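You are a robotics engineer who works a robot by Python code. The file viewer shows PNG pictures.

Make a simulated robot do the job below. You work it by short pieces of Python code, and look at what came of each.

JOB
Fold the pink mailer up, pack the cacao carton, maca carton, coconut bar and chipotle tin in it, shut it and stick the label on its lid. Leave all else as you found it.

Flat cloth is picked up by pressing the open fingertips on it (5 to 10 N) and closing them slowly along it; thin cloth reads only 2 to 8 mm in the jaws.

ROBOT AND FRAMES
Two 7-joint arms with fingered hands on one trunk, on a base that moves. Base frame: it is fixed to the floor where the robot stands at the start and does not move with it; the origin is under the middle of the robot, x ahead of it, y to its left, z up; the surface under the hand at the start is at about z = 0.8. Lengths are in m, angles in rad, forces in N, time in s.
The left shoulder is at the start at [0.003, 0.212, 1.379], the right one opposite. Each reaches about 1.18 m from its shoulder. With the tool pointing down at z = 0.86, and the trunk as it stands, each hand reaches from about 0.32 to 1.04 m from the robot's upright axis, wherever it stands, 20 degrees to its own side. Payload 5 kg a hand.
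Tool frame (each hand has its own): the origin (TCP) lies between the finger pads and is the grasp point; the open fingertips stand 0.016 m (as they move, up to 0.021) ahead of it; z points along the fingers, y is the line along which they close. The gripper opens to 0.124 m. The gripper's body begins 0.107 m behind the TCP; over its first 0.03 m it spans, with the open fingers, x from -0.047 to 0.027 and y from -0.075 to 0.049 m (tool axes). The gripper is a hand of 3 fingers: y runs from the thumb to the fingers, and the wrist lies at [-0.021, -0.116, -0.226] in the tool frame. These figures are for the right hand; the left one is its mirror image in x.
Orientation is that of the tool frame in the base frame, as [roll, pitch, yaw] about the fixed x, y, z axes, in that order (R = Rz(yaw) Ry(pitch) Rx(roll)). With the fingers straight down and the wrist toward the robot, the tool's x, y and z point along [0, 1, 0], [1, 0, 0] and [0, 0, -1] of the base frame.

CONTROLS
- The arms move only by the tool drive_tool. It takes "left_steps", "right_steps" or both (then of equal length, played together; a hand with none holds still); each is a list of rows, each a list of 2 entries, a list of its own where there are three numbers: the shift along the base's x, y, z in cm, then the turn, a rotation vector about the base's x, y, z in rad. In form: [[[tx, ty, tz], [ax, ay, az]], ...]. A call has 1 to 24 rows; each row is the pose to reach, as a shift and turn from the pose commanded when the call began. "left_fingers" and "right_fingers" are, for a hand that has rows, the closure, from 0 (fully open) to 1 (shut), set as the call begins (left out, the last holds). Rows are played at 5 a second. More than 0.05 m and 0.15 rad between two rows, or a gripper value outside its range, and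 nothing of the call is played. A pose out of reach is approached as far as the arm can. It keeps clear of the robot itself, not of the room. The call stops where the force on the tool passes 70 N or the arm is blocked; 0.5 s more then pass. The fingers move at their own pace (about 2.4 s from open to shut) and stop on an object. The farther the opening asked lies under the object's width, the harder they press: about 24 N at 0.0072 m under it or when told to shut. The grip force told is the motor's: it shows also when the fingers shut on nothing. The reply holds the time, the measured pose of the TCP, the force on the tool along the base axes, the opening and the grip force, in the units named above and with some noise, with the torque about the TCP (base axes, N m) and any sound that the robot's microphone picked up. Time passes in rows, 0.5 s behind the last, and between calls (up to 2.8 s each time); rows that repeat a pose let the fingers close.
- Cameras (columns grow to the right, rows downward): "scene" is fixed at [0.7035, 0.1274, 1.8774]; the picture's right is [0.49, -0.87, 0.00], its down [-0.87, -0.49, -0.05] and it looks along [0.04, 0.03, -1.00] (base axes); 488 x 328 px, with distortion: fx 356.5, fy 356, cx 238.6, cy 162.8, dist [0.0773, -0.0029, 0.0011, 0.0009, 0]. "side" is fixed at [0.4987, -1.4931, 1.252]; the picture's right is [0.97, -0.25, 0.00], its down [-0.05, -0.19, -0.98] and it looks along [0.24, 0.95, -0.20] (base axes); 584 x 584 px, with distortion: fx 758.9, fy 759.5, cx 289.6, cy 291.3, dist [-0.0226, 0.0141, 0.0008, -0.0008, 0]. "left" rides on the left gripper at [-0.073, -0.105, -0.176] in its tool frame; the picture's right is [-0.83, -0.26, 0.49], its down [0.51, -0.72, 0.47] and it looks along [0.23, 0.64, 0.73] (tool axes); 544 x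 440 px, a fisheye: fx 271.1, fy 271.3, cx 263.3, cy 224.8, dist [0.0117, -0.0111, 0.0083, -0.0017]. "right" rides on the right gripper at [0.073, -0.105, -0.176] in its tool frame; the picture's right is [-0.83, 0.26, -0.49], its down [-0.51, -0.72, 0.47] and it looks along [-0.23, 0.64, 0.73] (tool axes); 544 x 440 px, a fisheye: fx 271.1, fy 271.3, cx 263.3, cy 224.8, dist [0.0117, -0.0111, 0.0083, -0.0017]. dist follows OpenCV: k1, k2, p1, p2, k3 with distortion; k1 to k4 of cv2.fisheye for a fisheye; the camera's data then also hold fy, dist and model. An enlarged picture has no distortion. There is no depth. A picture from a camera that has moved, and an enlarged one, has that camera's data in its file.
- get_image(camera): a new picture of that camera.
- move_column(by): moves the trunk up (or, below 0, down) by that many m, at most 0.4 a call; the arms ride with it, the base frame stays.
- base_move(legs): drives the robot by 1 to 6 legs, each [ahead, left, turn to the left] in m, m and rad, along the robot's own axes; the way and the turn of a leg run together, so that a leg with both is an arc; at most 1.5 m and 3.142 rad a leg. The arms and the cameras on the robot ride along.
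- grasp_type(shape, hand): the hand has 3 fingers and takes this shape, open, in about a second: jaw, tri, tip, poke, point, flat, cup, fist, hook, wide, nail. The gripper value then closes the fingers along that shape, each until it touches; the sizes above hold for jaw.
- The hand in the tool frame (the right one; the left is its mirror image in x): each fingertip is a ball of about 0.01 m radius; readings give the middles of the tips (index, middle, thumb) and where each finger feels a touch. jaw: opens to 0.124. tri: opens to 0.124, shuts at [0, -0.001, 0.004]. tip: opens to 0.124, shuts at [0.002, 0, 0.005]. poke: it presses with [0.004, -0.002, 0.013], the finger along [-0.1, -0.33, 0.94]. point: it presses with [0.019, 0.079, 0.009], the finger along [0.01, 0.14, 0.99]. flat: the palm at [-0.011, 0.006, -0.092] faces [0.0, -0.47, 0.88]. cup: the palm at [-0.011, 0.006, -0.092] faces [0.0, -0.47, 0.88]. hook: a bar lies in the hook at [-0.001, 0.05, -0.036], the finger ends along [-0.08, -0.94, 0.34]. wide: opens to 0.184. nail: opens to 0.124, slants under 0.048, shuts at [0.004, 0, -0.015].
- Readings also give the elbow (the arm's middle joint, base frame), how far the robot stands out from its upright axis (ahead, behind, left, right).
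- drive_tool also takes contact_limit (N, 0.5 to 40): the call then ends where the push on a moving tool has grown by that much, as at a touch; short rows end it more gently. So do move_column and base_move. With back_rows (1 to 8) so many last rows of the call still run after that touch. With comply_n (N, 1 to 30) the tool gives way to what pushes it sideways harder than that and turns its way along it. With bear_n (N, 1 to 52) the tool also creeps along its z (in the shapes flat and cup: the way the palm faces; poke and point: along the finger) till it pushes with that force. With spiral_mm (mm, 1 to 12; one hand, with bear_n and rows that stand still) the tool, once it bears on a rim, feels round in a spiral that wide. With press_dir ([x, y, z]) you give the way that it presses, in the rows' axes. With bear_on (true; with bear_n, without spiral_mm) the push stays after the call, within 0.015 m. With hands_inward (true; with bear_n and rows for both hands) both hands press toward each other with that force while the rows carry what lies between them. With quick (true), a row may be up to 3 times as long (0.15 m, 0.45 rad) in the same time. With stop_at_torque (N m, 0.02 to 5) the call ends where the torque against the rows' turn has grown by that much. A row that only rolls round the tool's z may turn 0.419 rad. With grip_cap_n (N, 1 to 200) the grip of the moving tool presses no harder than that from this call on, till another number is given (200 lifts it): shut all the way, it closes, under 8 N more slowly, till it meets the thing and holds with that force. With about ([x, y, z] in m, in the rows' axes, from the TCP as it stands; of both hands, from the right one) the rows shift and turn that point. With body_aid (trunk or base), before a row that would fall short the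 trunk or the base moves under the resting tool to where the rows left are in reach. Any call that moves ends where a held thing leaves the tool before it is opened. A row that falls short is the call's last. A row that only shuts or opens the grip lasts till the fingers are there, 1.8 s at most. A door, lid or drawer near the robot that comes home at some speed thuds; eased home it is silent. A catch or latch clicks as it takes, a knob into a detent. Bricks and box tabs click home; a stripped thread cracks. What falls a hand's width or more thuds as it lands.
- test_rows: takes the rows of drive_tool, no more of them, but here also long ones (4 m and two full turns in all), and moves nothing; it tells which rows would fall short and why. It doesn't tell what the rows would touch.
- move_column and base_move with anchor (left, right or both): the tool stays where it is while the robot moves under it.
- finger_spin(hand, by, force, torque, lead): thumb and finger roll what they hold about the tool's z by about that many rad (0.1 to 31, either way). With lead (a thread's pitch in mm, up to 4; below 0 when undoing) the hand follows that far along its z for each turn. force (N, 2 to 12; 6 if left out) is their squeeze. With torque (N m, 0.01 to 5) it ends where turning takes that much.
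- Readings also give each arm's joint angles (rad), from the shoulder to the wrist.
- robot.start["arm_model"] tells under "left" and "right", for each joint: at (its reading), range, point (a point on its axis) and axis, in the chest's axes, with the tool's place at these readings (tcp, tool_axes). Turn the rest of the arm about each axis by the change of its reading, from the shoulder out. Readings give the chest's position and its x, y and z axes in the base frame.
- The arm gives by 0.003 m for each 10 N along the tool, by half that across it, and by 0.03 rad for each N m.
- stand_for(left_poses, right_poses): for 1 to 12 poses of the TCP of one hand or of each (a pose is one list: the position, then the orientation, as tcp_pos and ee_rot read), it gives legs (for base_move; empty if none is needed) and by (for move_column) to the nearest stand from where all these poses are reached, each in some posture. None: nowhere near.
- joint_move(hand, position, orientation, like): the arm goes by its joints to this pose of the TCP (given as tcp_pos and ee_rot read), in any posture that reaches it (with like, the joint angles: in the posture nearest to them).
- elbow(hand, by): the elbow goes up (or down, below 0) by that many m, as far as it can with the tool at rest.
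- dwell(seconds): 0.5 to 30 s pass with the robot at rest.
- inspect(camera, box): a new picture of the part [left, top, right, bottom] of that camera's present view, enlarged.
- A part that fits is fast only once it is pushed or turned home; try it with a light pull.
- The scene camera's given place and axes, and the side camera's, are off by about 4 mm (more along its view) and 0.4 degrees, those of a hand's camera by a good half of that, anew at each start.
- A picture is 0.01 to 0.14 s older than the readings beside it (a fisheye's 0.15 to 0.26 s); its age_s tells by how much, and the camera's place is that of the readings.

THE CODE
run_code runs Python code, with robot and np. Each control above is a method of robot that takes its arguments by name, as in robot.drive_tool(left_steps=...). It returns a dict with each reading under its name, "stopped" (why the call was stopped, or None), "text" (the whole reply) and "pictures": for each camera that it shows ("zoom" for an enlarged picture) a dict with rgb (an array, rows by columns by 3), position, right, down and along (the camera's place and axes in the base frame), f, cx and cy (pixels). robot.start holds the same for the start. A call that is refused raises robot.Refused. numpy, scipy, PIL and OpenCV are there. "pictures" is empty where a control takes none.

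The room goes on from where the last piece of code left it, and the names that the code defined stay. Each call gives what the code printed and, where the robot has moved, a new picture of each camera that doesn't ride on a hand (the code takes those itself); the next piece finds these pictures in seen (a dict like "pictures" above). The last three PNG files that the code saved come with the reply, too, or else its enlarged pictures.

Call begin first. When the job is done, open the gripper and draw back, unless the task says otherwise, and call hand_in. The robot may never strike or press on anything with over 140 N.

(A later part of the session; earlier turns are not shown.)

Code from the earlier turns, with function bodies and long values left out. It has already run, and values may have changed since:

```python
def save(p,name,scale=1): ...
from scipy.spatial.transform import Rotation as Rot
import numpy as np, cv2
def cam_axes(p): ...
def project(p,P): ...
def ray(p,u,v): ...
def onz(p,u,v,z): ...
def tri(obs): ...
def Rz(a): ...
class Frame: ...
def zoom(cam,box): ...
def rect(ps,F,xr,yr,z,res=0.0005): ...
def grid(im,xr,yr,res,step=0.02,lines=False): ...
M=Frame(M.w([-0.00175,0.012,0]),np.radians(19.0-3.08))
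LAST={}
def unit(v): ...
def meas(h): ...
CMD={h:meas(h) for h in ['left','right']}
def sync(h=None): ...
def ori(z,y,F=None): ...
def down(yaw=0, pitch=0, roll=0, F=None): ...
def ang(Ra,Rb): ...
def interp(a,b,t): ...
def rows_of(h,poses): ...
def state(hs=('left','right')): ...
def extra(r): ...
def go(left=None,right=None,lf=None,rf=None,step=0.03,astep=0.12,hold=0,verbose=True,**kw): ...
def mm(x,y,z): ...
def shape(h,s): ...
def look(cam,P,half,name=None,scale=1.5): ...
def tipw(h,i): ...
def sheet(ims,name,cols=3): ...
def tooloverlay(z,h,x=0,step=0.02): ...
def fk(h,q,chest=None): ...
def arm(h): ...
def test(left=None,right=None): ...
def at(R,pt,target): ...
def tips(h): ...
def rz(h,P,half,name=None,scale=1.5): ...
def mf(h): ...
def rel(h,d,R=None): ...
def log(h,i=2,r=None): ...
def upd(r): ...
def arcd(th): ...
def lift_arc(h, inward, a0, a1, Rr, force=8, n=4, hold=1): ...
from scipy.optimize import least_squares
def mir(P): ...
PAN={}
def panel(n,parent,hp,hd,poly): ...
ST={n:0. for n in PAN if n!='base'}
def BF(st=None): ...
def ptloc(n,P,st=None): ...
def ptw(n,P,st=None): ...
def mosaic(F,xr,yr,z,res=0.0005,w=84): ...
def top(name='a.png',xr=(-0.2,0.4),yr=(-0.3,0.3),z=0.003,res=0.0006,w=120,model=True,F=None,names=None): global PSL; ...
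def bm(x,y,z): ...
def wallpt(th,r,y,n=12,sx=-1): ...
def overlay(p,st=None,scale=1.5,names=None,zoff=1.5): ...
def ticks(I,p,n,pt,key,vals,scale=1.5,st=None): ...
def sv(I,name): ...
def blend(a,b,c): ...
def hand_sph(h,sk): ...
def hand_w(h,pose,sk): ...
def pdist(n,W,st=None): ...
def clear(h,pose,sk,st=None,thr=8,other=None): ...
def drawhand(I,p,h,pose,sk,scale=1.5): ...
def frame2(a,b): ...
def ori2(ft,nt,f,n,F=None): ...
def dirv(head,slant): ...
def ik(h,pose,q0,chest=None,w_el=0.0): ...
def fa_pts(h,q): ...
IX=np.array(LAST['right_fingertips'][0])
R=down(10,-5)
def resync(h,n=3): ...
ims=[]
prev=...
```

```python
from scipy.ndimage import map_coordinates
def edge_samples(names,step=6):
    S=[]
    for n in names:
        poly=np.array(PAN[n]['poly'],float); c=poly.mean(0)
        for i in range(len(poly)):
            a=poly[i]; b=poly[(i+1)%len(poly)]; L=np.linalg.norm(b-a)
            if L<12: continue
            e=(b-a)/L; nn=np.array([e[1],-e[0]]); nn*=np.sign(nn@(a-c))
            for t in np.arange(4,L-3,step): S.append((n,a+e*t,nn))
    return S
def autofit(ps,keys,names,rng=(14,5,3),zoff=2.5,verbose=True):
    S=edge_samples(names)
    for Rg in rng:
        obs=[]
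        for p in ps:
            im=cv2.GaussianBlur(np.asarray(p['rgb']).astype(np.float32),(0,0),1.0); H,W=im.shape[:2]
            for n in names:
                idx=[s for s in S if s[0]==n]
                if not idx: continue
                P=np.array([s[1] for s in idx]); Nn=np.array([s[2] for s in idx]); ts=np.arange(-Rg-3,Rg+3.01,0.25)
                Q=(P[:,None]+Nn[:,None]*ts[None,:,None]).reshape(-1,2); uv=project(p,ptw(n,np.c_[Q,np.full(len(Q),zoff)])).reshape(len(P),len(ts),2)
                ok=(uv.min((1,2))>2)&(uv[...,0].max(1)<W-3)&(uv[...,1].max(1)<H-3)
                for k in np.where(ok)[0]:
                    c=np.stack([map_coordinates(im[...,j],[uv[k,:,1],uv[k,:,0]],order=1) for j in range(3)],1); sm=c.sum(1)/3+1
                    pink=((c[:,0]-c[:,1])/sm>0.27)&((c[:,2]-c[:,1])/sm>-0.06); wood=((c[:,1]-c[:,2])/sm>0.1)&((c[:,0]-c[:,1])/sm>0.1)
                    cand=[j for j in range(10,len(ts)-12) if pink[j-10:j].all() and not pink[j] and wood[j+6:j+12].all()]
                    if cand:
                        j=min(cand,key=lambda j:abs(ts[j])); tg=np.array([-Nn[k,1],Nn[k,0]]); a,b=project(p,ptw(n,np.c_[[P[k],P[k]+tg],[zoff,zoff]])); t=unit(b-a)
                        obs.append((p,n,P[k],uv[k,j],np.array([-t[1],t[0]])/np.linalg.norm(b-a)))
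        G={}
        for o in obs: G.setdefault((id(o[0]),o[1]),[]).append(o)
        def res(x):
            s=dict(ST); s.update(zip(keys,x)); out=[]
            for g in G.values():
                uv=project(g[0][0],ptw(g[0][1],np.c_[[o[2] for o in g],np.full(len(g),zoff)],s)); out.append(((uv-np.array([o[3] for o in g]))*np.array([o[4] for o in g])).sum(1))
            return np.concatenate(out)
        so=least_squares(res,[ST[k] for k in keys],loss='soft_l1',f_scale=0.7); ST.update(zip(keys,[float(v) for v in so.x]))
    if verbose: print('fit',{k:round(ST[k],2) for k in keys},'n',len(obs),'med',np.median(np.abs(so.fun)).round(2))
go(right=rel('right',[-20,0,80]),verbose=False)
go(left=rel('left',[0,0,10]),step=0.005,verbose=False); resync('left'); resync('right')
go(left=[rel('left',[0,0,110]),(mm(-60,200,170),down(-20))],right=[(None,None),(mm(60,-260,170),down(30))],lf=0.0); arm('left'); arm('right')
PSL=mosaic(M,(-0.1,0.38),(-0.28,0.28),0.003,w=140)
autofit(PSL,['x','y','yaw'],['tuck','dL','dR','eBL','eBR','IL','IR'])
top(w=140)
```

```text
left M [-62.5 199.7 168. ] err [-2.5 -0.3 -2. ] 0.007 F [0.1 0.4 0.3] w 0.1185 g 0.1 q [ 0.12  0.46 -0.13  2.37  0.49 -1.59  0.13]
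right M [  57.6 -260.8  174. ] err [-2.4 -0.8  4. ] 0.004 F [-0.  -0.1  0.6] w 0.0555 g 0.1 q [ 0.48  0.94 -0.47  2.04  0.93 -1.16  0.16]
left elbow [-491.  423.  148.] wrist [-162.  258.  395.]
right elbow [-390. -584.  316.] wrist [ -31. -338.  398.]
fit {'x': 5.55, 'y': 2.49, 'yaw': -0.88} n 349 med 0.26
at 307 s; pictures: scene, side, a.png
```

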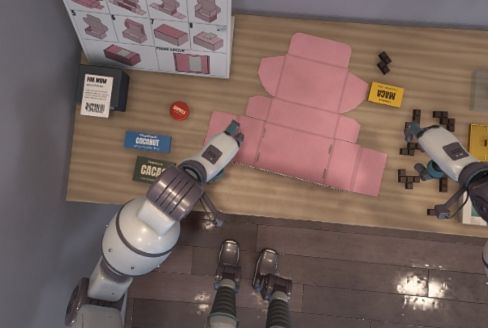

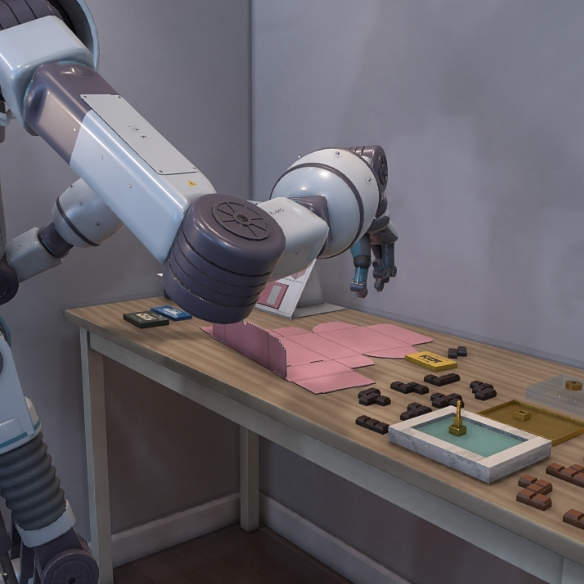

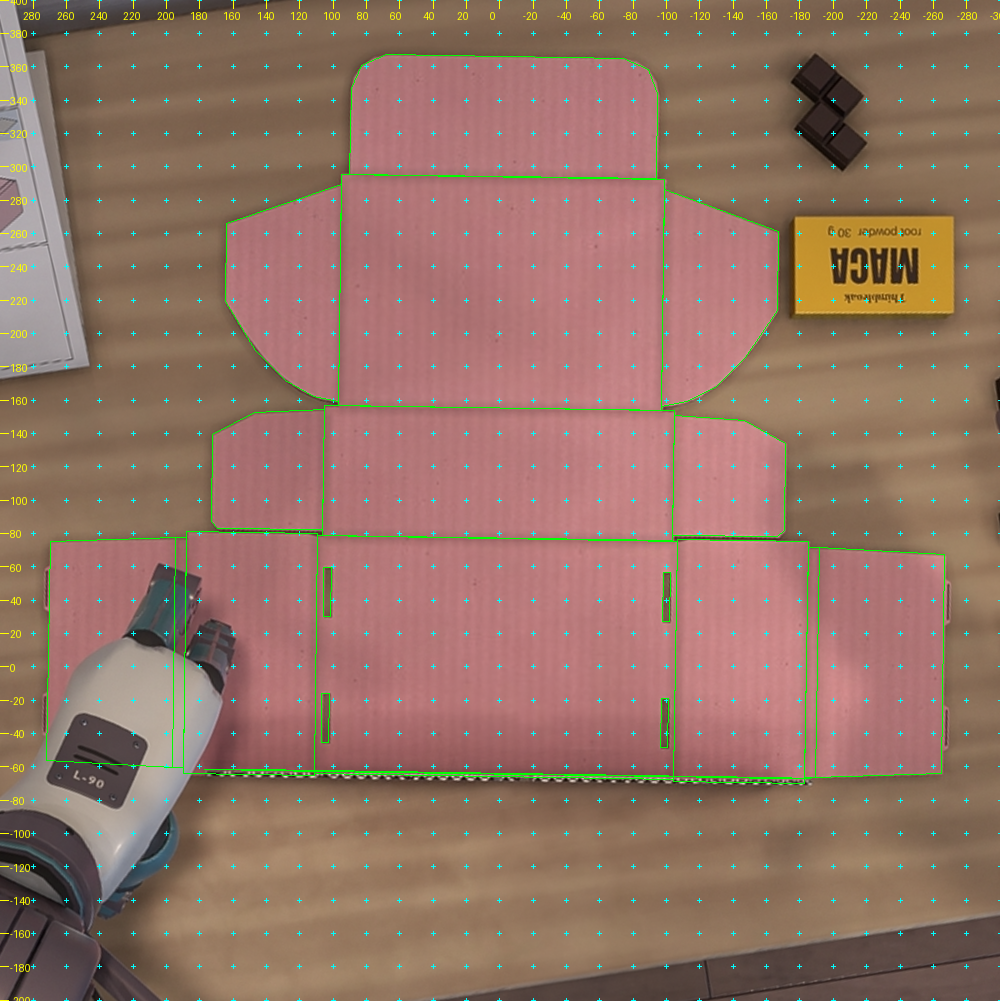

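```python
upd(robot.dwell(seconds=1)); state()
def rot_about(pose,c,axis,deg):
    Q=Rot.from_rotvec(unit(axis)*np.radians(deg)).as_matrix(); return (c+Q@(pose[0]-c),Q@pose[1])
B=BF()
for yy,roll in [(35,0),(50,-20),(60,-35)]:
    P0=(bm(-73,yy,58),down(0,0,roll,F=B)); print(yy,roll)
    w=[(bm(-73,yy,130),P0[1]),P0]+[rot_about(P0,bm(-71.5,0,1.5),B.wv([0,-1,0]),a) for a in (10,20,30,40)]
    test(left=w)
    for P in w[1::2]:
        q=ik('left',P,np.array(LAST['left_joint angles'])); print(q[0].round(2),round(q[1],1),q[3].round(),q[4].round())
```

```text
left M [-62.7 199.8 167.9] err [-2.7 -0.2 -2.1] 0.007 F [-0.   0.2 -0.3] w 0.1185 g 0.0 q [ 0.12  0.46 -0.13  2.37  0.49 -1.59  0.13]
right M [  57.4 -260.7  173.9] err [-2.6 -0.7  3.9] 0.003 F [0.2 0.3 0.2] w 0.0555 g 0.1 q [ 0.48  0.94 -0.47  2.04  0.93 -1.16  0.16]
35 0
every row is in reach
left fingertips at the last pose, as now bent (base frame): [[0.8, 0.037, 0.882], [0.795, 0.059, 0.883], [0.691, 0.016, 0.794]]
[ 0.05  0.15 -0.49  2.2  -0.2  -1.5   0.46] 0.0 [-530.  269.  102.] [-182.   62.  283.]
[-0.23  0.09 -0.45  2.25 -0.49 -0.98  0.47] 0.0 [-662.  243.  119.] [-272.   63.  226.]
[-0.54 -0.31 -0.18  2.15 -0.12 -0.18 -0.24] 0.0 [-776.   64.  197.] [-336.   64.  142.]
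50 -20
every row is in reach
left fingertips at the last pose, as now bent (base frame): [[0.794, 0.049, 0.884], [0.795, 0.072, 0.88], [0.687, 0.03, 0.794]]
[-0.06  0.12 -0.23  2.22  0.19 -1.3   0.4 ] 0.0 [-579.  265.  105.] [-181.  153.  263.]
[-0.3   0.06 -0.2   2.25  0.15 -0.79  0.19] 0.0 [-691.  239.  128.] [-263.  154.  207.]
[-0.44  0.1  -0.21  2.15  0.29 -0.21 -0.05] 0.0 [-751.  257.  156.] [-321.  155.  126.]
60 -35
every row is in reach
left fingertips at the last pose, as now bent (base frame): [[0.79, 0.058, 0.886], [0.795, 0.079, 0.877], [0.685, 0.039, 0.794]]
[-0.12  0.1  -0.08  2.17  0.52 -1.19  0.31] 0.0 [-603.  262.  107.] [-180.  212.  230.]
[-0.3   0.15 -0.1   2.18  0.64 -0.71  0.04] 0.0 [-687.  282.  131.] [-251.  213.  177.]
[-0.34  0.44 -0.33  2.08  0.54 -0.04  0.14] 0.0 [-691.  410.  171.] [-300.  214.  102.]
at 308 s; pictures: scene, side
```

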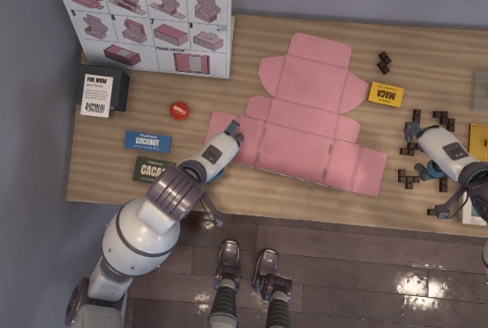

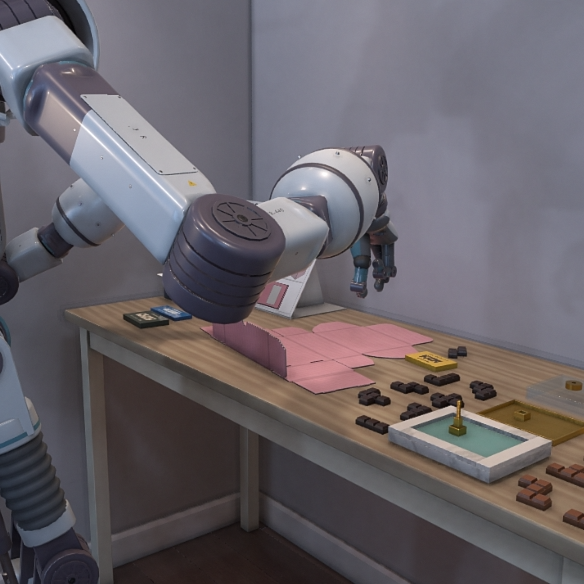

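```python
def goto(h,w,f=None,**kw):
    if isinstance(w,tuple): w=[w]
    k={h:w}; 
    if f is not None: k[h[0]+'f']=f
    r=go(**k,verbose=False,**kw)
    if r['stopped']: print('STOP',r['stopped']); return r
    if 'short' in r['text']: extra(r)
    resync(h,2); e=np.linalg.norm(CMD[h][0]-w[-1][0])
    if e>0.001: r=go(**{h:w[-1]},verbose=False,step=0.01)
    return r
def grip(h,f,cap=None,n=3,tries=6):
    kw={'grip_cap_n':cap} if cap else {}
    w0=None
    for i in range(tries):
        go(**{h:(None,None),h[0]+'f':f},hold=n,verbose=False,**kw); w=LAST[h+'_grip_width']
        if w0 is not None and abs(w-w0)<0.0006: break
        w0=w
    print(h,'grip',w,LAST[h+'_grasp_force'],LAST[h+'_fingertips'],LAST.get(h+'_touch'))
P0=(bm(-74.5,45,57),down(0,2,-15,F=B))
grip('left',0.6)
goto('left',[(bm(-74,60,140),P0[1]),(bm(-74.5,45,100),P0[1])]); goto('left',P0,step=0.015)
grip('left',1.0,cap=20); log('left'); arm('left')
goto('right',[(mm(200,-230,150),down(20)),(bm(330,-110,110),down(10,0))]); arm('right')
ims=[]; prev=0
for a in [10,20,27]:
    go(left=[rot_about(P0,bm(-71.5,0,1.5),B.wv([0,-1,0]),t) for t in np.linspace(prev,a,5)[1:]],hold=2,verbose=False); prev=a; log('left')
    ims.append(look('side',bm(140,-100,30),130))
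sheet(ims,'a.png')
```

```text
left grip 0.05 0.1 [[-0.0085, 0.0347, 0.0051], [0.0159, 0.0348, 0.0051], [0.0, -0.0354, 0.0022]] None
left grip 0.0003 20.2 [[-0.008, 0.0074, 0.004], [0.0153, 0.0081, 0.0051], [0.0003, -0.0111, 0.0027]] [[-0.0077, -0.0008, 0.0042], [0.0155, 0.0005, 0.0046], [0.0007, -0.0028, 0.0032]]
tip [-79.3  48.1  53.7] cmd-meas [-0.   0.1  0.3] F [ 0.2  0.  -0.1] touch [[-0.0077, -0.0008, 0.0042], [0.0155, 0.0005, 0.0046], [0.0007, -0.0028, 0.0032]] 
left elbow [-562.  313.  111.] wrist [-191.  128.  265.]
right elbow [-174. -336.  282.] wrist [ 225. -152.  336.]
tip [-88.1  47.5  50.7] cmd-meas [0.2 1.1 0. ] F [ 0.  -0.2  1.8] touch [[-0.0081, -0.0003, 0.0047], [0.0157, -0.0001, 0.0034], [0.0005, -0.003, 0.0026]] 
tip [-97.   48.9  45.8] cmd-meas [ 1.  -0.2  0.2] F [-0.2  0.3  4.4] touch [[-0.0083, -0.0004, 0.0036], [0.0149, 0.0003, 0.0039], [0.0002, -0.0036, 0.0028]] 
tip [-102.2   47.8   41.9] cmd-meas [1.  1.  0.1] F [-0.7 -1.   4.6] touch [[-0.008, 0.0003, 0.0033], [0.0154, -0.0002, 0.0041], [0.0001, -0.0022, 0.0032]]
at 331 s; pictures: scene, side, a.png
```

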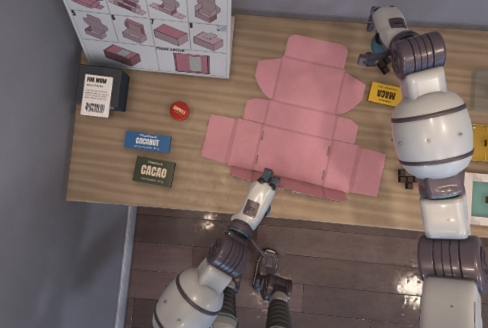

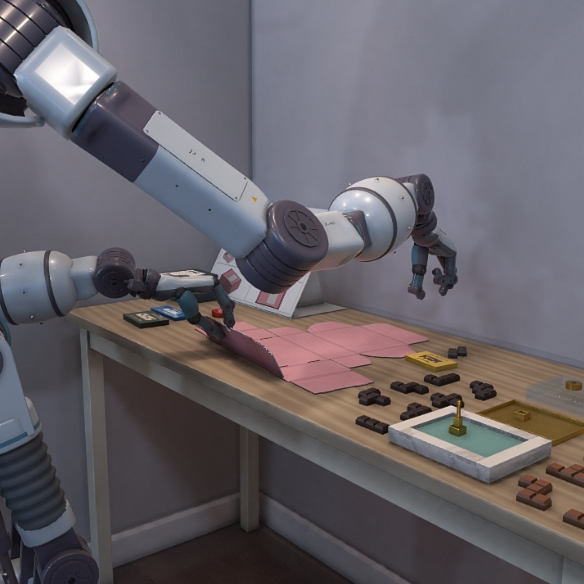

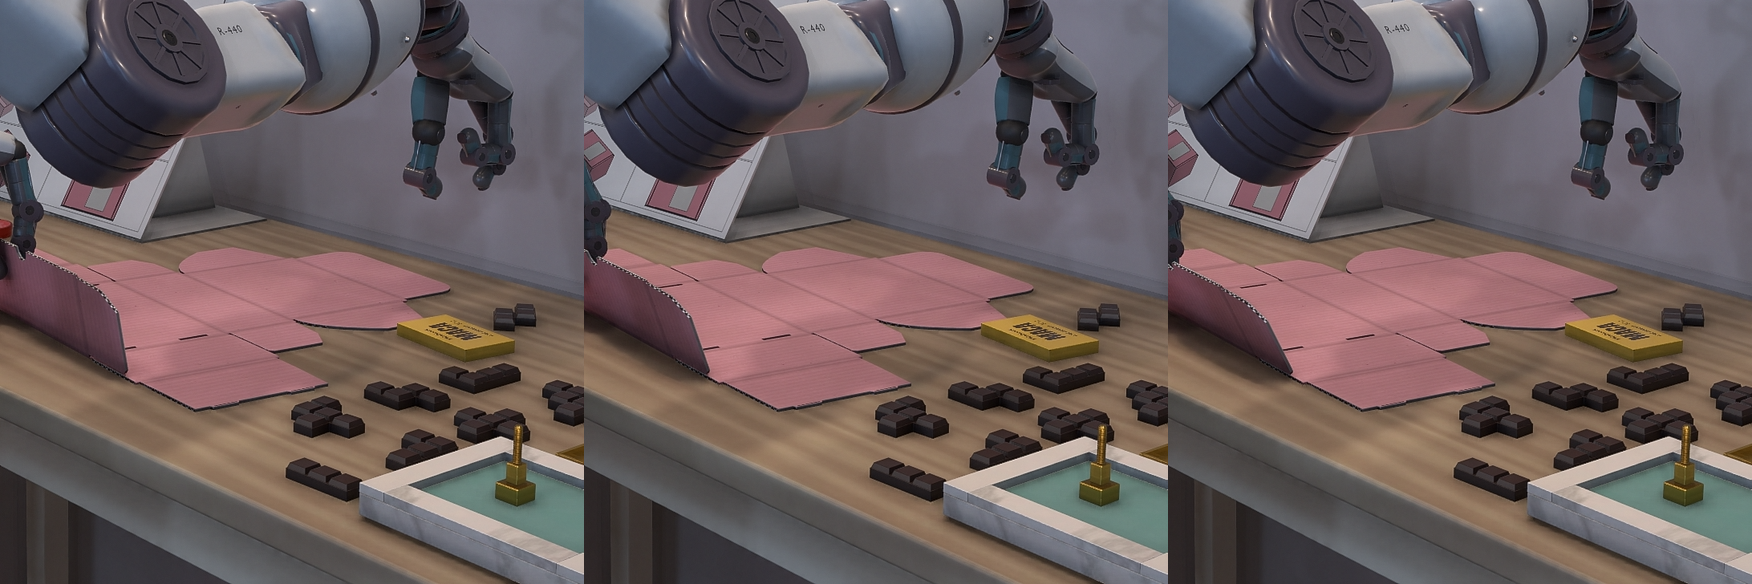

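```python
def avg(h,n=8):
    F=[];T=[]
    for i in range(n):
        upd(robot.dwell(seconds=0.5)); F.append(LAST[h+'_wrist_force']); T.append(LAST[h+'_wrist_torque'])
    return M.lv(np.mean(F,0)),M.lv(np.mean(T,0))
F_,T_=avg('left',12); d=M.lv(meas('left')[0]-bm(-71.5,45,1.5)); print(F_,T_,d,'about crease',T_+np.cross(d,F_))
ST['F']=60
z=look('side',bm(-60,-140,30),45); sv(ticks(overlay(z,names=['F','eFR','base','SR']),z,'eFR',(-131,-172),'F',range(45,80,5)),'a.png')
```

```text
[-0.9899 -0.6449  4.875 ] [ 0.0061 -0.0121 -0.0242] [-0.0288 -0.0005  0.048 ] about crease [ 0.0345  0.0808 -0.0061]
at 337 s; pictures: scene, side, a.png
```

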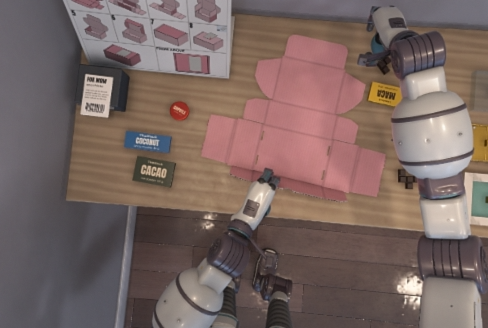

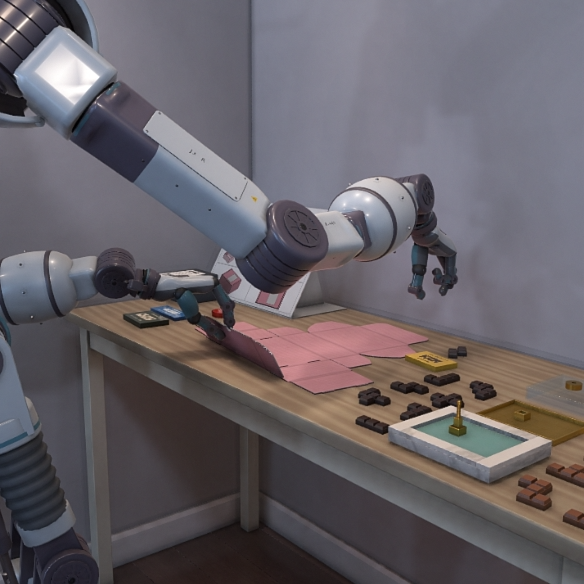

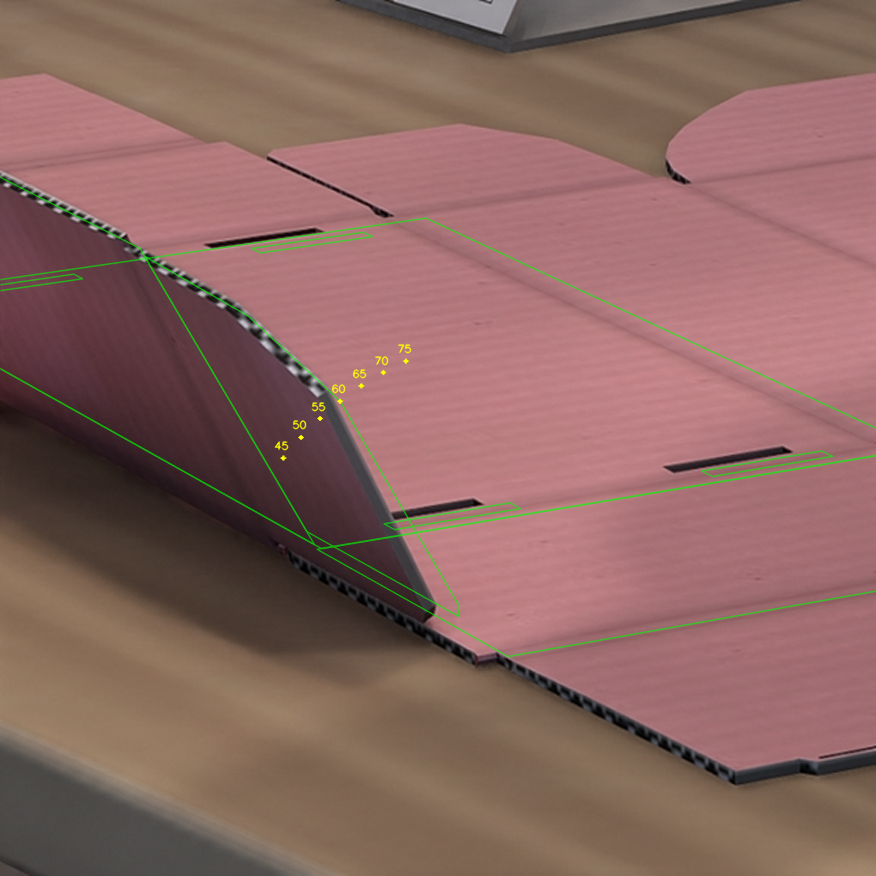

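```python
go(left=[rot_about(P0,bm(-71.5,0,1.5),B.wv([0,-1,0]),t) for t in np.linspace(27,0,8)[1:]],hold=2,verbose=False); log('left')
F_,T_=avg('left',6); print(F_,T_)
goto('right',[(mm(230,-200,150),down(40)),(mm(120,-200,170),down(80))],f=0)
shape('right','jaw'); grip('right',1.0)
ST['F']=88
PSL=mosaic(M,(-0.1,0.38),(-0.28,0.28),0.003,w=140)
autofit(PSL,['x','y','yaw'],['tuck','dL','dR','eBL','eBR','IL','IR'])
B=BF(); RP=(bm(112,-55,18),down(85,F=B)); q=ik('right',RP,np.array(LAST['right_joint angles'])); print(q); arm('right')
print(B.l(meas('left')[0]))
z=look('side',bm(-60,-140,30),45); sv(ticks(overlay(z,names=['F','eFR','base','SR']),z,'eFR',(-131,-172),'F',range(75,100,5)),'a.png')
```

```text
tip [-79.8  49.3  52.7] cmd-meas [0.2 0.1 1. ] F [-0.1  0.3  0.9] touch [[-0.0079, -0.0003, 0.0045], [0.016, -0.0012, 0.0038], [0.0009, -0.003, 0.0027]] 
[0.0915 0.1992 0.25  ] [-0.0325 -0.0289 -0.0067]
  > left_touch: [[-0.0087, 0.0005, 0.0038], [0.0161, -0.0009, 0.0041], [0.0007, -0.0031, 0.0033]]
right jaw [[0.0077, 0.069, 0.0053], [-0.0165, 0.0664, 0.0053], [0.0001, -0.0729, 0.0027]] 0.1146
right grip 0.0 24.3 [[0.01, 0.0051, 0.0053], [-0.0147, 0.0021, 0.0026], [0.0003, -0.0043, 0.0022]] None
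fit {'x': 0.84, 'y': 5.11, 'yaw': 0.73} n 367 med 0.25
(array([ 0.7529,  0.4796, -0.8012,  1.4513,  1.2689, -1.2278, -0.9497]), np.float64(0.00011418921992611527), np.float64(8.908184295153721e-07), array([-247.7335, -403.0623,  242.505 ]), array([ 126.1596, -165.5249,  243.5163]))
right elbow [-268. -508.  310.] wrist [ 122. -317.  396.]
[-0.0688  0.0442  0.056 ]
at 356 s; pictures: scene, side, a.png
```

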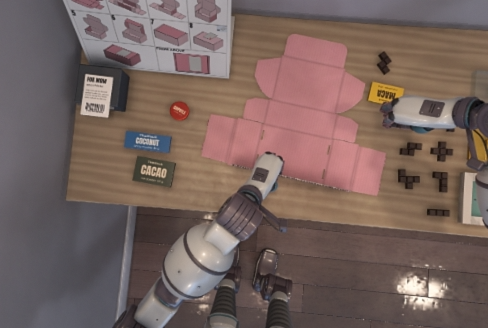

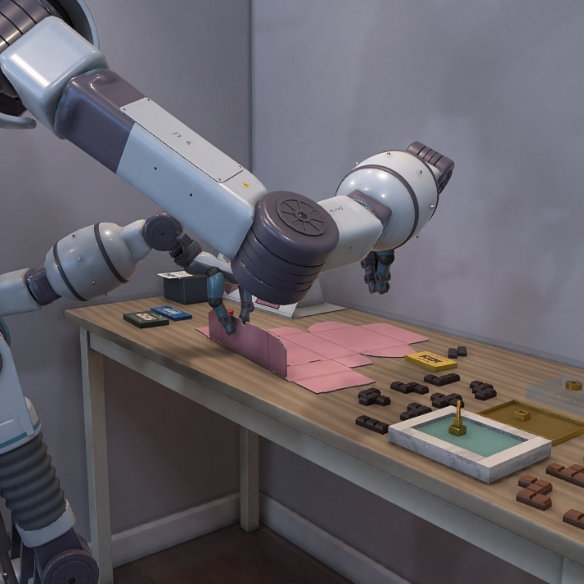

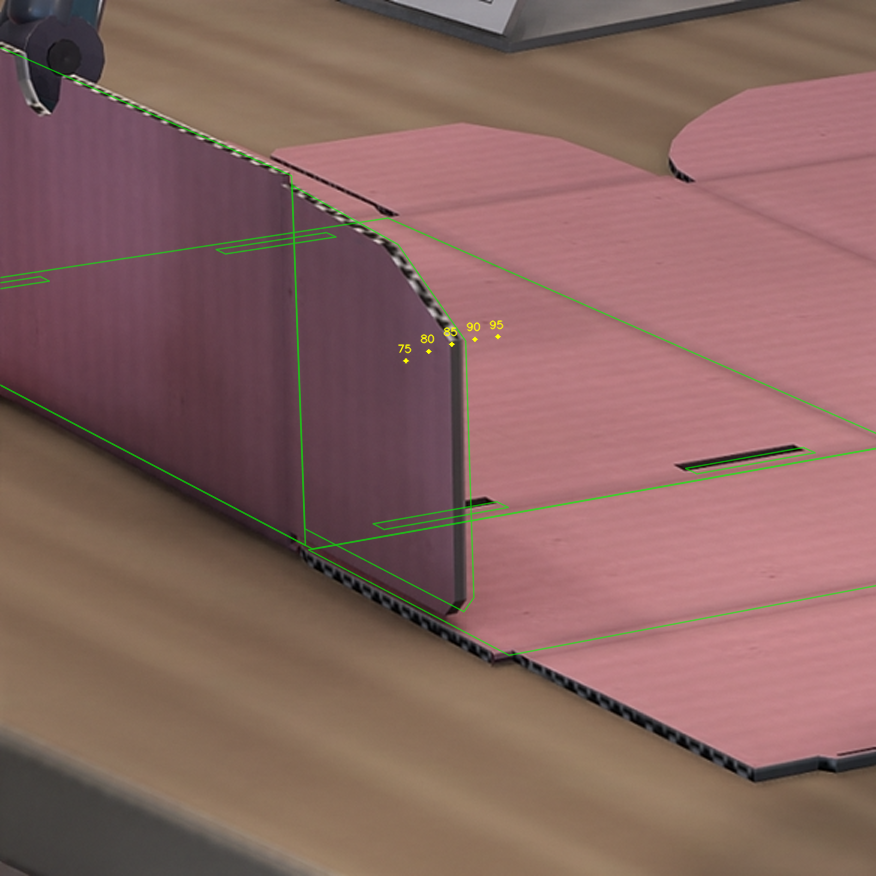

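```python
goto('right',[(bm(108,-55,110),RP[1]),(bm(108,-55,32),RP[1])]); arm('right')
r=go(right=(bm(108,-55,10),RP[1]),step=0.003,contact_limit=3,verbose=False)
r=go(right=(None,None),hold=10,bear_n=30,bear_on=True); tips('right')
resync('left'); PL=CMD['left']; fc=bm(-71.5,44,1.5); bc=bm(71.5,44,1.5)
def baselift(a):
    c=rot_about((fc,np.eye(3)),bc,B.wv([0,1,0]),a)[0]; P=rot_about(PL,fc,B.wv([0,1,0]),a*0.18)
    return (P[0]+c-fc,P[1])
test(left=[baselift(a) for a in (20,40,55,68)])
ims=[]; prev=0
for a in [20,40]:
    go(left=[baselift(t) for t in np.linspace(prev,a,7)[1:]],hold=2,verbose=False); prev=a; log('left'); log('right')
    ims.append(look('side',bm(60,-100,50),100))
sheet(ims,'a.png')
```

```text
right elbow [-248. -407.  244.] wrist [ 123. -166.  256.]
  > left_mean force: [0.37, 0.06, 1.76]
  > left_touch: [[-0.0074, -0.0004, 0.0044], [0.0161, -0.0011, 0.0043], [0.0011, -0.0042, 0.0027]]
  > right_mean force: [0.67, -0.36, 24.73]
  > right_still pressing with: 30
right M [109.7 -47.9  17.9] err [0. 0. 0.] 0.000 F [-0.5 -0.7 28. ] w 0.0 g 24.1 q [ 0.75  0.48 -0.81  1.44  1.29 -1.22 -0.96]
right tips M [[101.6, -44.4, 14.1], [125.7, -45.7, 13.1], [112.9, -50.9, 16.8]]
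every row is in reach
left fingertips at the last pose, as now bent (base frame): [[0.881, 0.07, 0.986], [0.875, 0.092, 0.979], [0.862, 0.074, 0.988]]
tip [-68.9  49.6 104. ] cmd-meas [-0.8  0.  -1.6] F [ 2.1  0.3 -3.8] touch [[-0.0084, 0.0001, 0.004], [0.0163, 0.0001, 0.0046], [0.0016, -0.0029, 0.0032]] 
tip [113.4 -50.8  16.9] cmd-meas [-0.5 -0.2 -0.1] F [-1.7 -1.2 29. ] touch None 
tip [-40.1  49.  147.4] cmd-meas [-1.5  0.9 -1.6] F [ 1.9  0.4 -4.6] touch [[-0.0076, 0.0004, 0.0041], [0.0168, 0.0003, 0.0046], [0.0015, -0.0033, 0.0026]] 
tip [112.7 -50.2  17.5] cmd-meas [ 0.2 -0.8 -0.7] F [-2.  -0.5 28.8] touch None
at 370 s; pictures: scene, side, a.png
```

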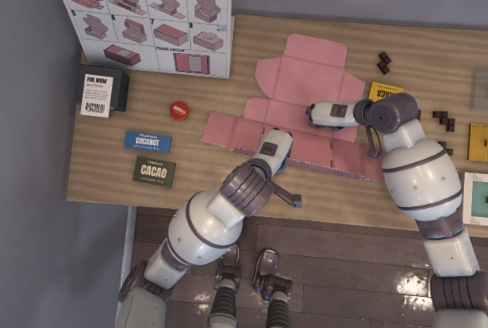

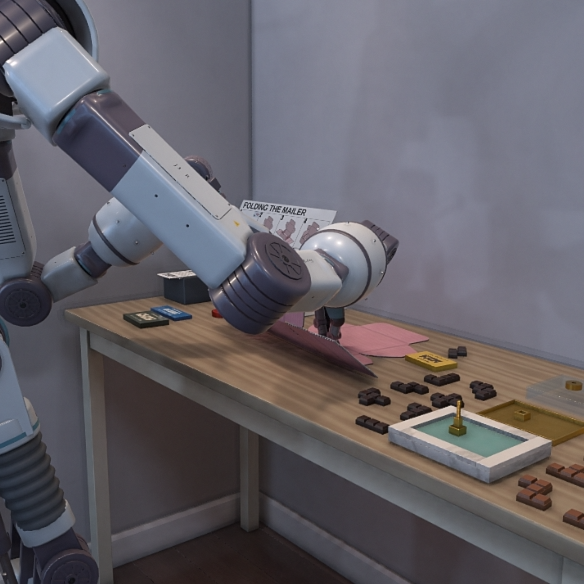

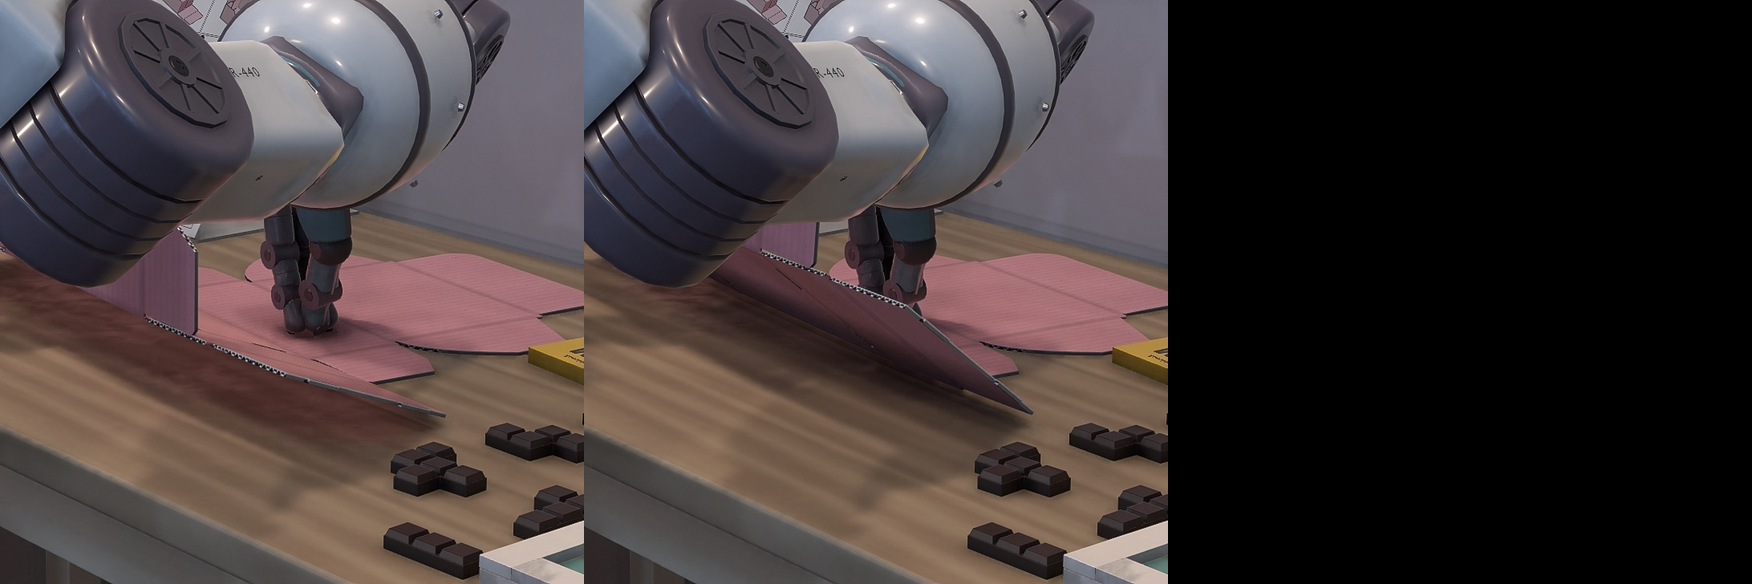

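```python
def bl(a,dx=0): P=baselift(a); return (P[0]+B.wv([dx/1000,0,0]),P[1])
go(left=[bl(t,0.5) for t in np.linspace(40,51,5)[1:]],hold=3,verbose=False); log('left'); log('right')
ims=[look('side',bm(60,-100,50),100)]
go(left=[bl(t) for t in np.linspace(51,22,9)[1:]],hold=2,verbose=False); log('left')
go(right=rel('right',[0,0,10]),step=0.004,verbose=False); resync('right')
goto('right',[rel('right',[30,-20,120]),(mm(200,-260,190),down(50))])
ims.append(look('side',bm(140,-100,50),130))
go(left=[bl(t) for t in np.linspace(22,1,8)[1:]],hold=2,verbose=False); log('left')
ims.append(look('side',bm(140,-100,50),130))
sheet(ims,'a.png')
```

```text
tip [-18.6  49.5 166.3] cmd-meas [-1.1  0.8 -1.3] F [ 1.7  0.7 -5.8] touch [[-0.0087, -0.0001, 0.0041], [0.0151, 0.0006, 0.0045], [0.0006, -0.003, 0.0032]] 
tip [112.8 -50.2  17.5] cmd-meas [ 0.1 -0.8 -0.7] F [-1.8 -1.1 28.8] touch None 
tip [-64.9  47.8 108.4] cmd-meas [-2.7  1.8 -1.3] F [ 0.   0.9 -0.1] touch [[-0.0081, 0.0, 0.0039], [0.0155, -0.0011, 0.0038], [0.0011, -0.003, 0.0029]] 
tip [-77.3  47.4  54.9] cmd-meas [-5.2  1.6 -0.1] F [-0.3 -0.4  0.2] touch [[-0.0075, -0.0009, 0.004], [0.0171, -0.0012, 0.0042], [0.0009, -0.0042, 0.0017]]
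at 383 s; pictures: scene, side, a.png
```

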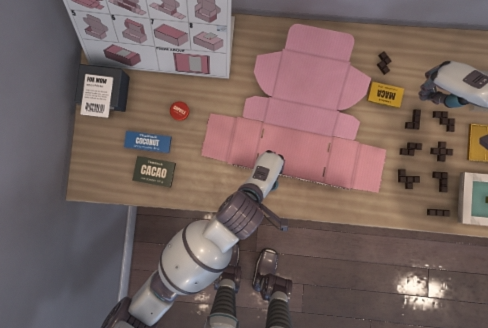

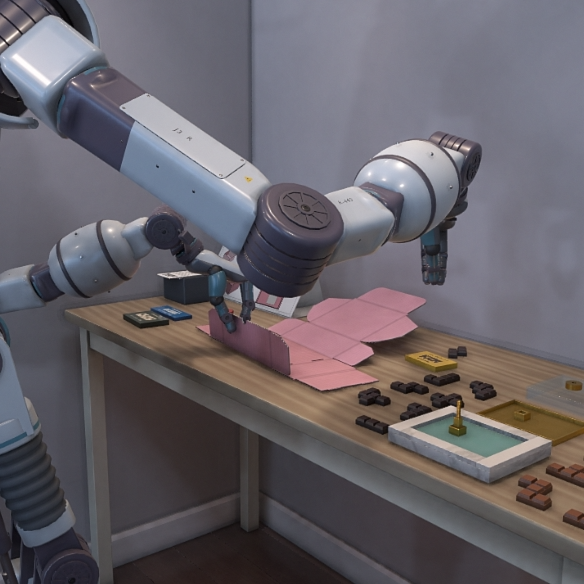

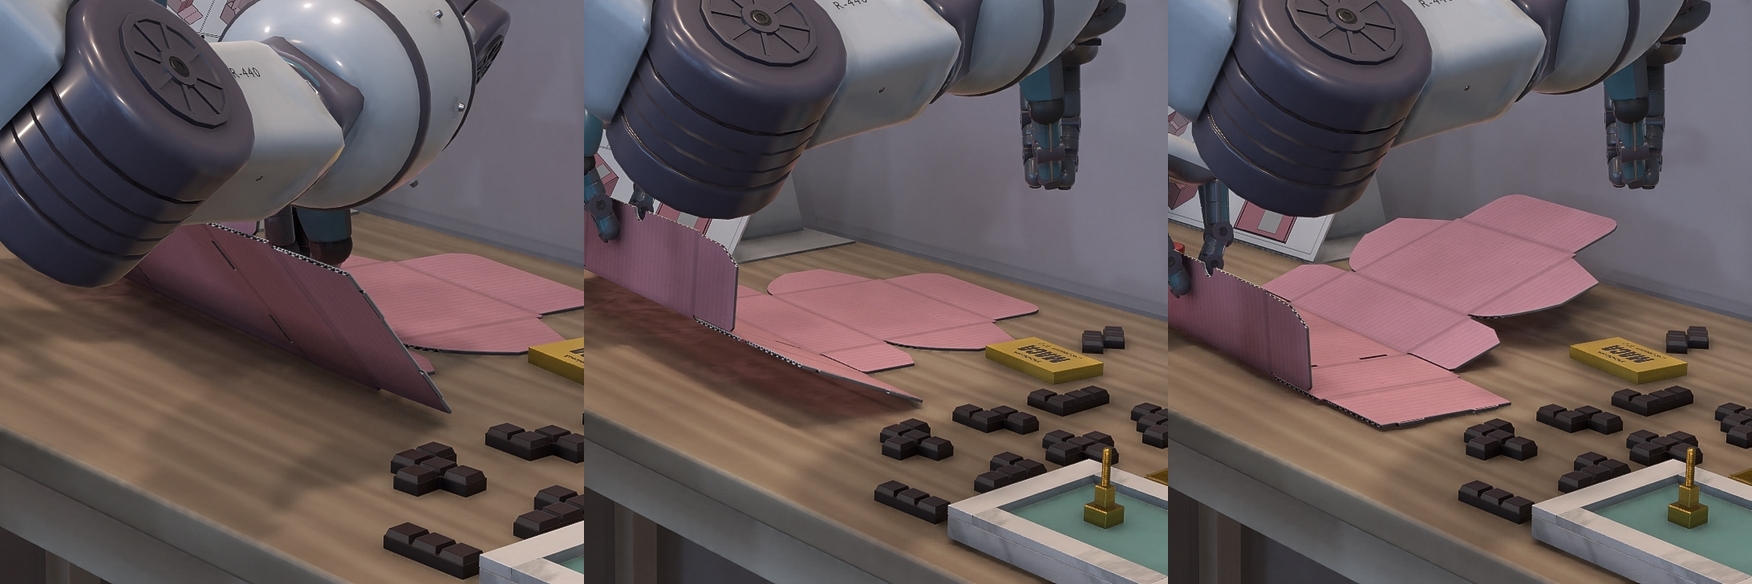

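```python
resync('left'); PL=rot_about(CMD['left'],bm(71.5,44,1.5),B.wv([0,1,0]),0)
ST.update(B=20,F=88)
z=look('side',bm(200,-100,50),100); sv(ticks(overlay(z),z,'lid',(288.5,-97),'B',range(10,35,5)),'a.png')
grip('right',0.0); shape('right','hook'); upd(robot.dwell(seconds=1.5)); print(LAST['right_fingertips'])
PSL=mosaic(M,(-0.1,0.1),(-0.28,0.28),0.003,w=140)
autofit(PSL,['x','y','yaw'],['IL','IR','SL','SR'])
top('b.png',w=140)
```

```text
right grip 0.1158 0.0 [[0.0087, 0.0705, 0.0039], [-0.0156, 0.0721, 0.005], [-0.0003, -0.0725, 0.0017]] None
  > left_touch: [[-0.008, -0.0011, 0.0042], [0.0153, -0.0007, 0.0047], [0.0009, -0.0046, 0.0037]]
right hook [[0.0117, 0.0413, -0.0191], [-0.0146, 0.0477, -0.0112], [0.0599, 0.0614, -0.0522]] 0.0399
[[0.0117, 0.0425, -0.0202], [-0.0146, 0.0467, -0.0115], [0.0624, 0.0599, -0.0511]]
fit {'x': 6.46, 'y': 5.56, 'yaw': 1.76} n 161 med 0.29
at 395 s; pictures: scene, side, a.png, b.png
```

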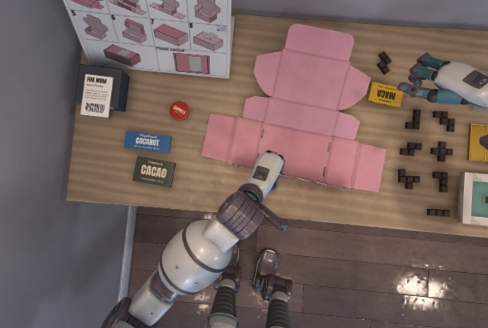

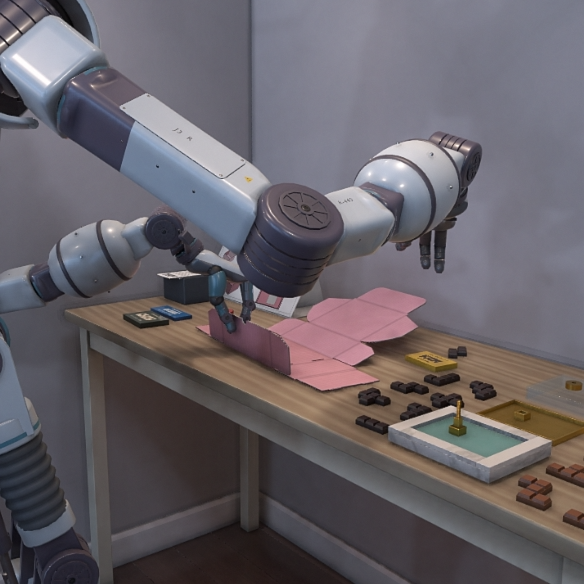

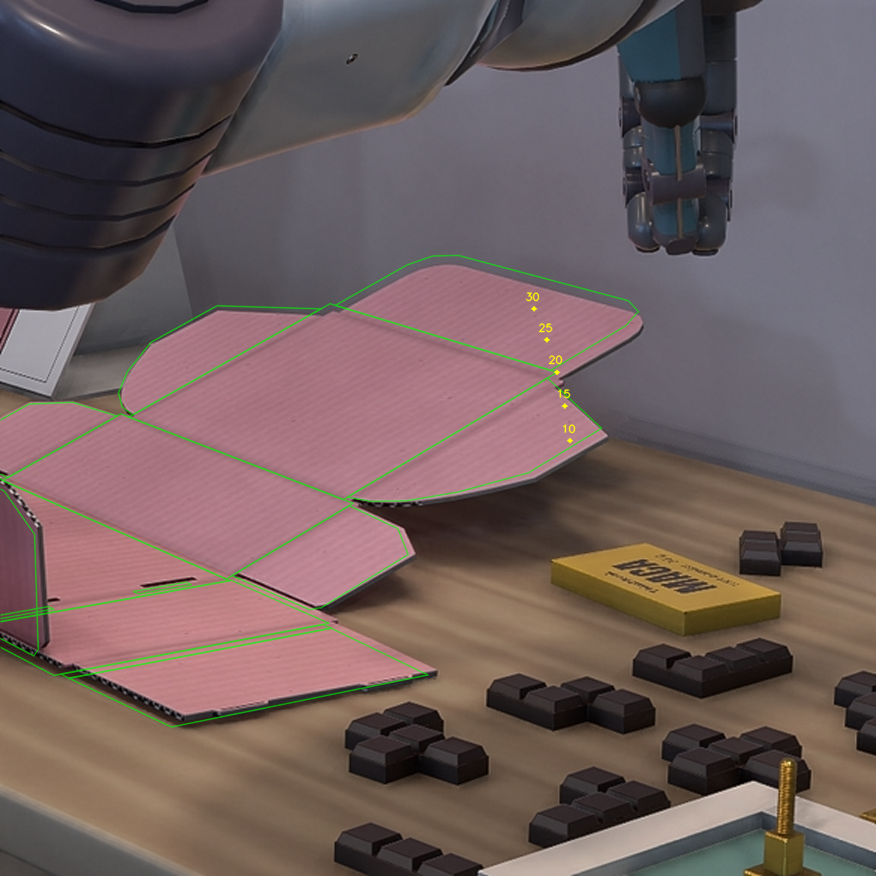

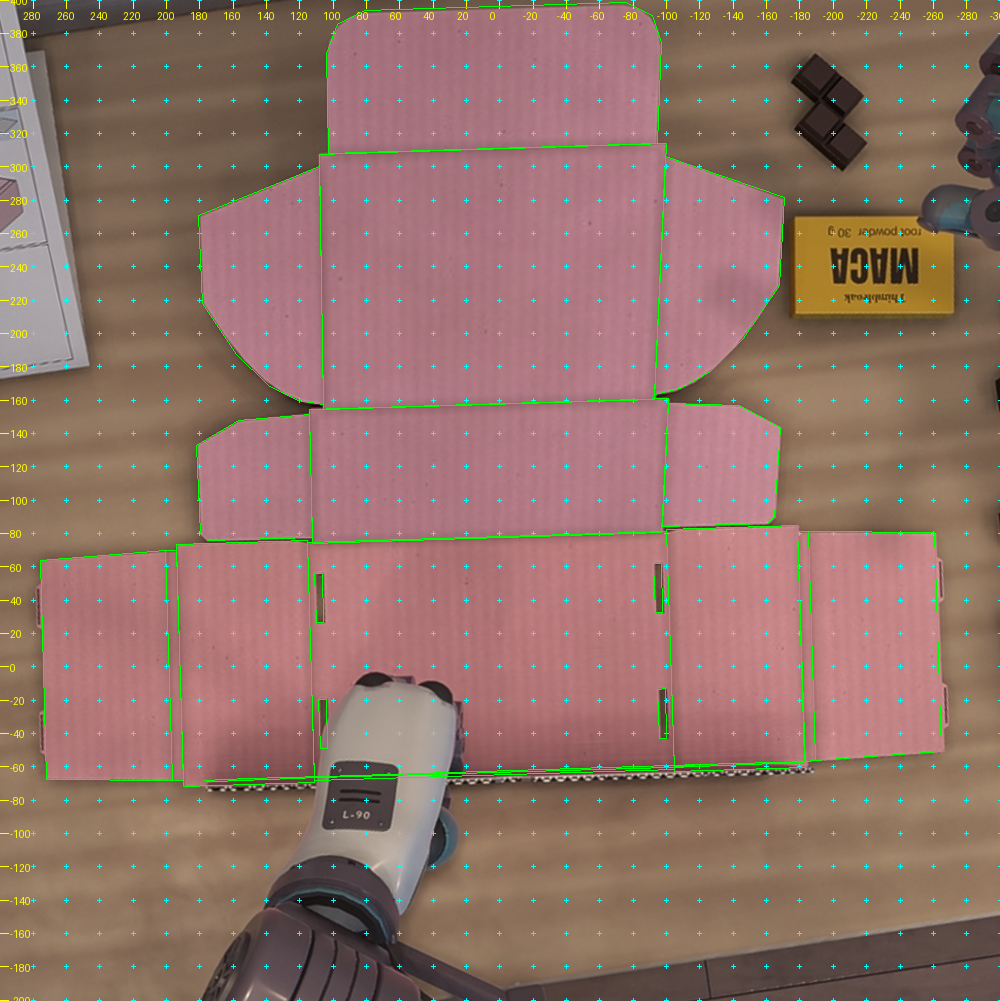

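```python
B=BF(); bc=bm(71.5,44,1.5)
fc=bm(-71.5,44,4)
def baselift(a):
    c=rot_about((fc,np.eye(3)),bc,B.wv([0,1,0]),a)[0]; P=rot_about(PL,fc,B.wv([0,1,0]),a*0.8)
    return (P[0]+c-fc,P[1])
sh=B.wv([-0.035,0,0]); go(left=(PL[0]+sh,PL[1]),step=0.005,verbose=False); PL=CMD['left']; fc=fc+sh; bc=bc+sh; ST['x']-=35; ST['y']-=1.1
go(left=[baselift(t) for t in (3,6,9,11)],hold=2,verbose=False); log('left')
B=BF(); HI=np.array([0.0117,0.0425,-0.020]); R=down(10,5,F=B)
goto('right',[at(R,HI,bm(330,-150,150)),at(R,HI,bm(378,-30,110)),at(R,HI,bm(378,-30,60))]); arm('right')
ST['B']=8
z=look('side',bm(320,-50,50),50); sv(overlay(z,names=['lid','tuck','dR']),'a.png')
```

```text
tip [-103.9   45.9   84.9] cmd-meas [ 2.8 -0.8 -1.2] F [0.2 0.2 0.3] touch [[-0.009, 0.0, 0.0043], [0.0157, -0.001, 0.0053], [-0.0002, -0.0045, 0.0018]] 
right elbow [-202. -299.  238.] wrist [185. -83. 248.]
at 404 s; pictures: scene, side, a.png
```

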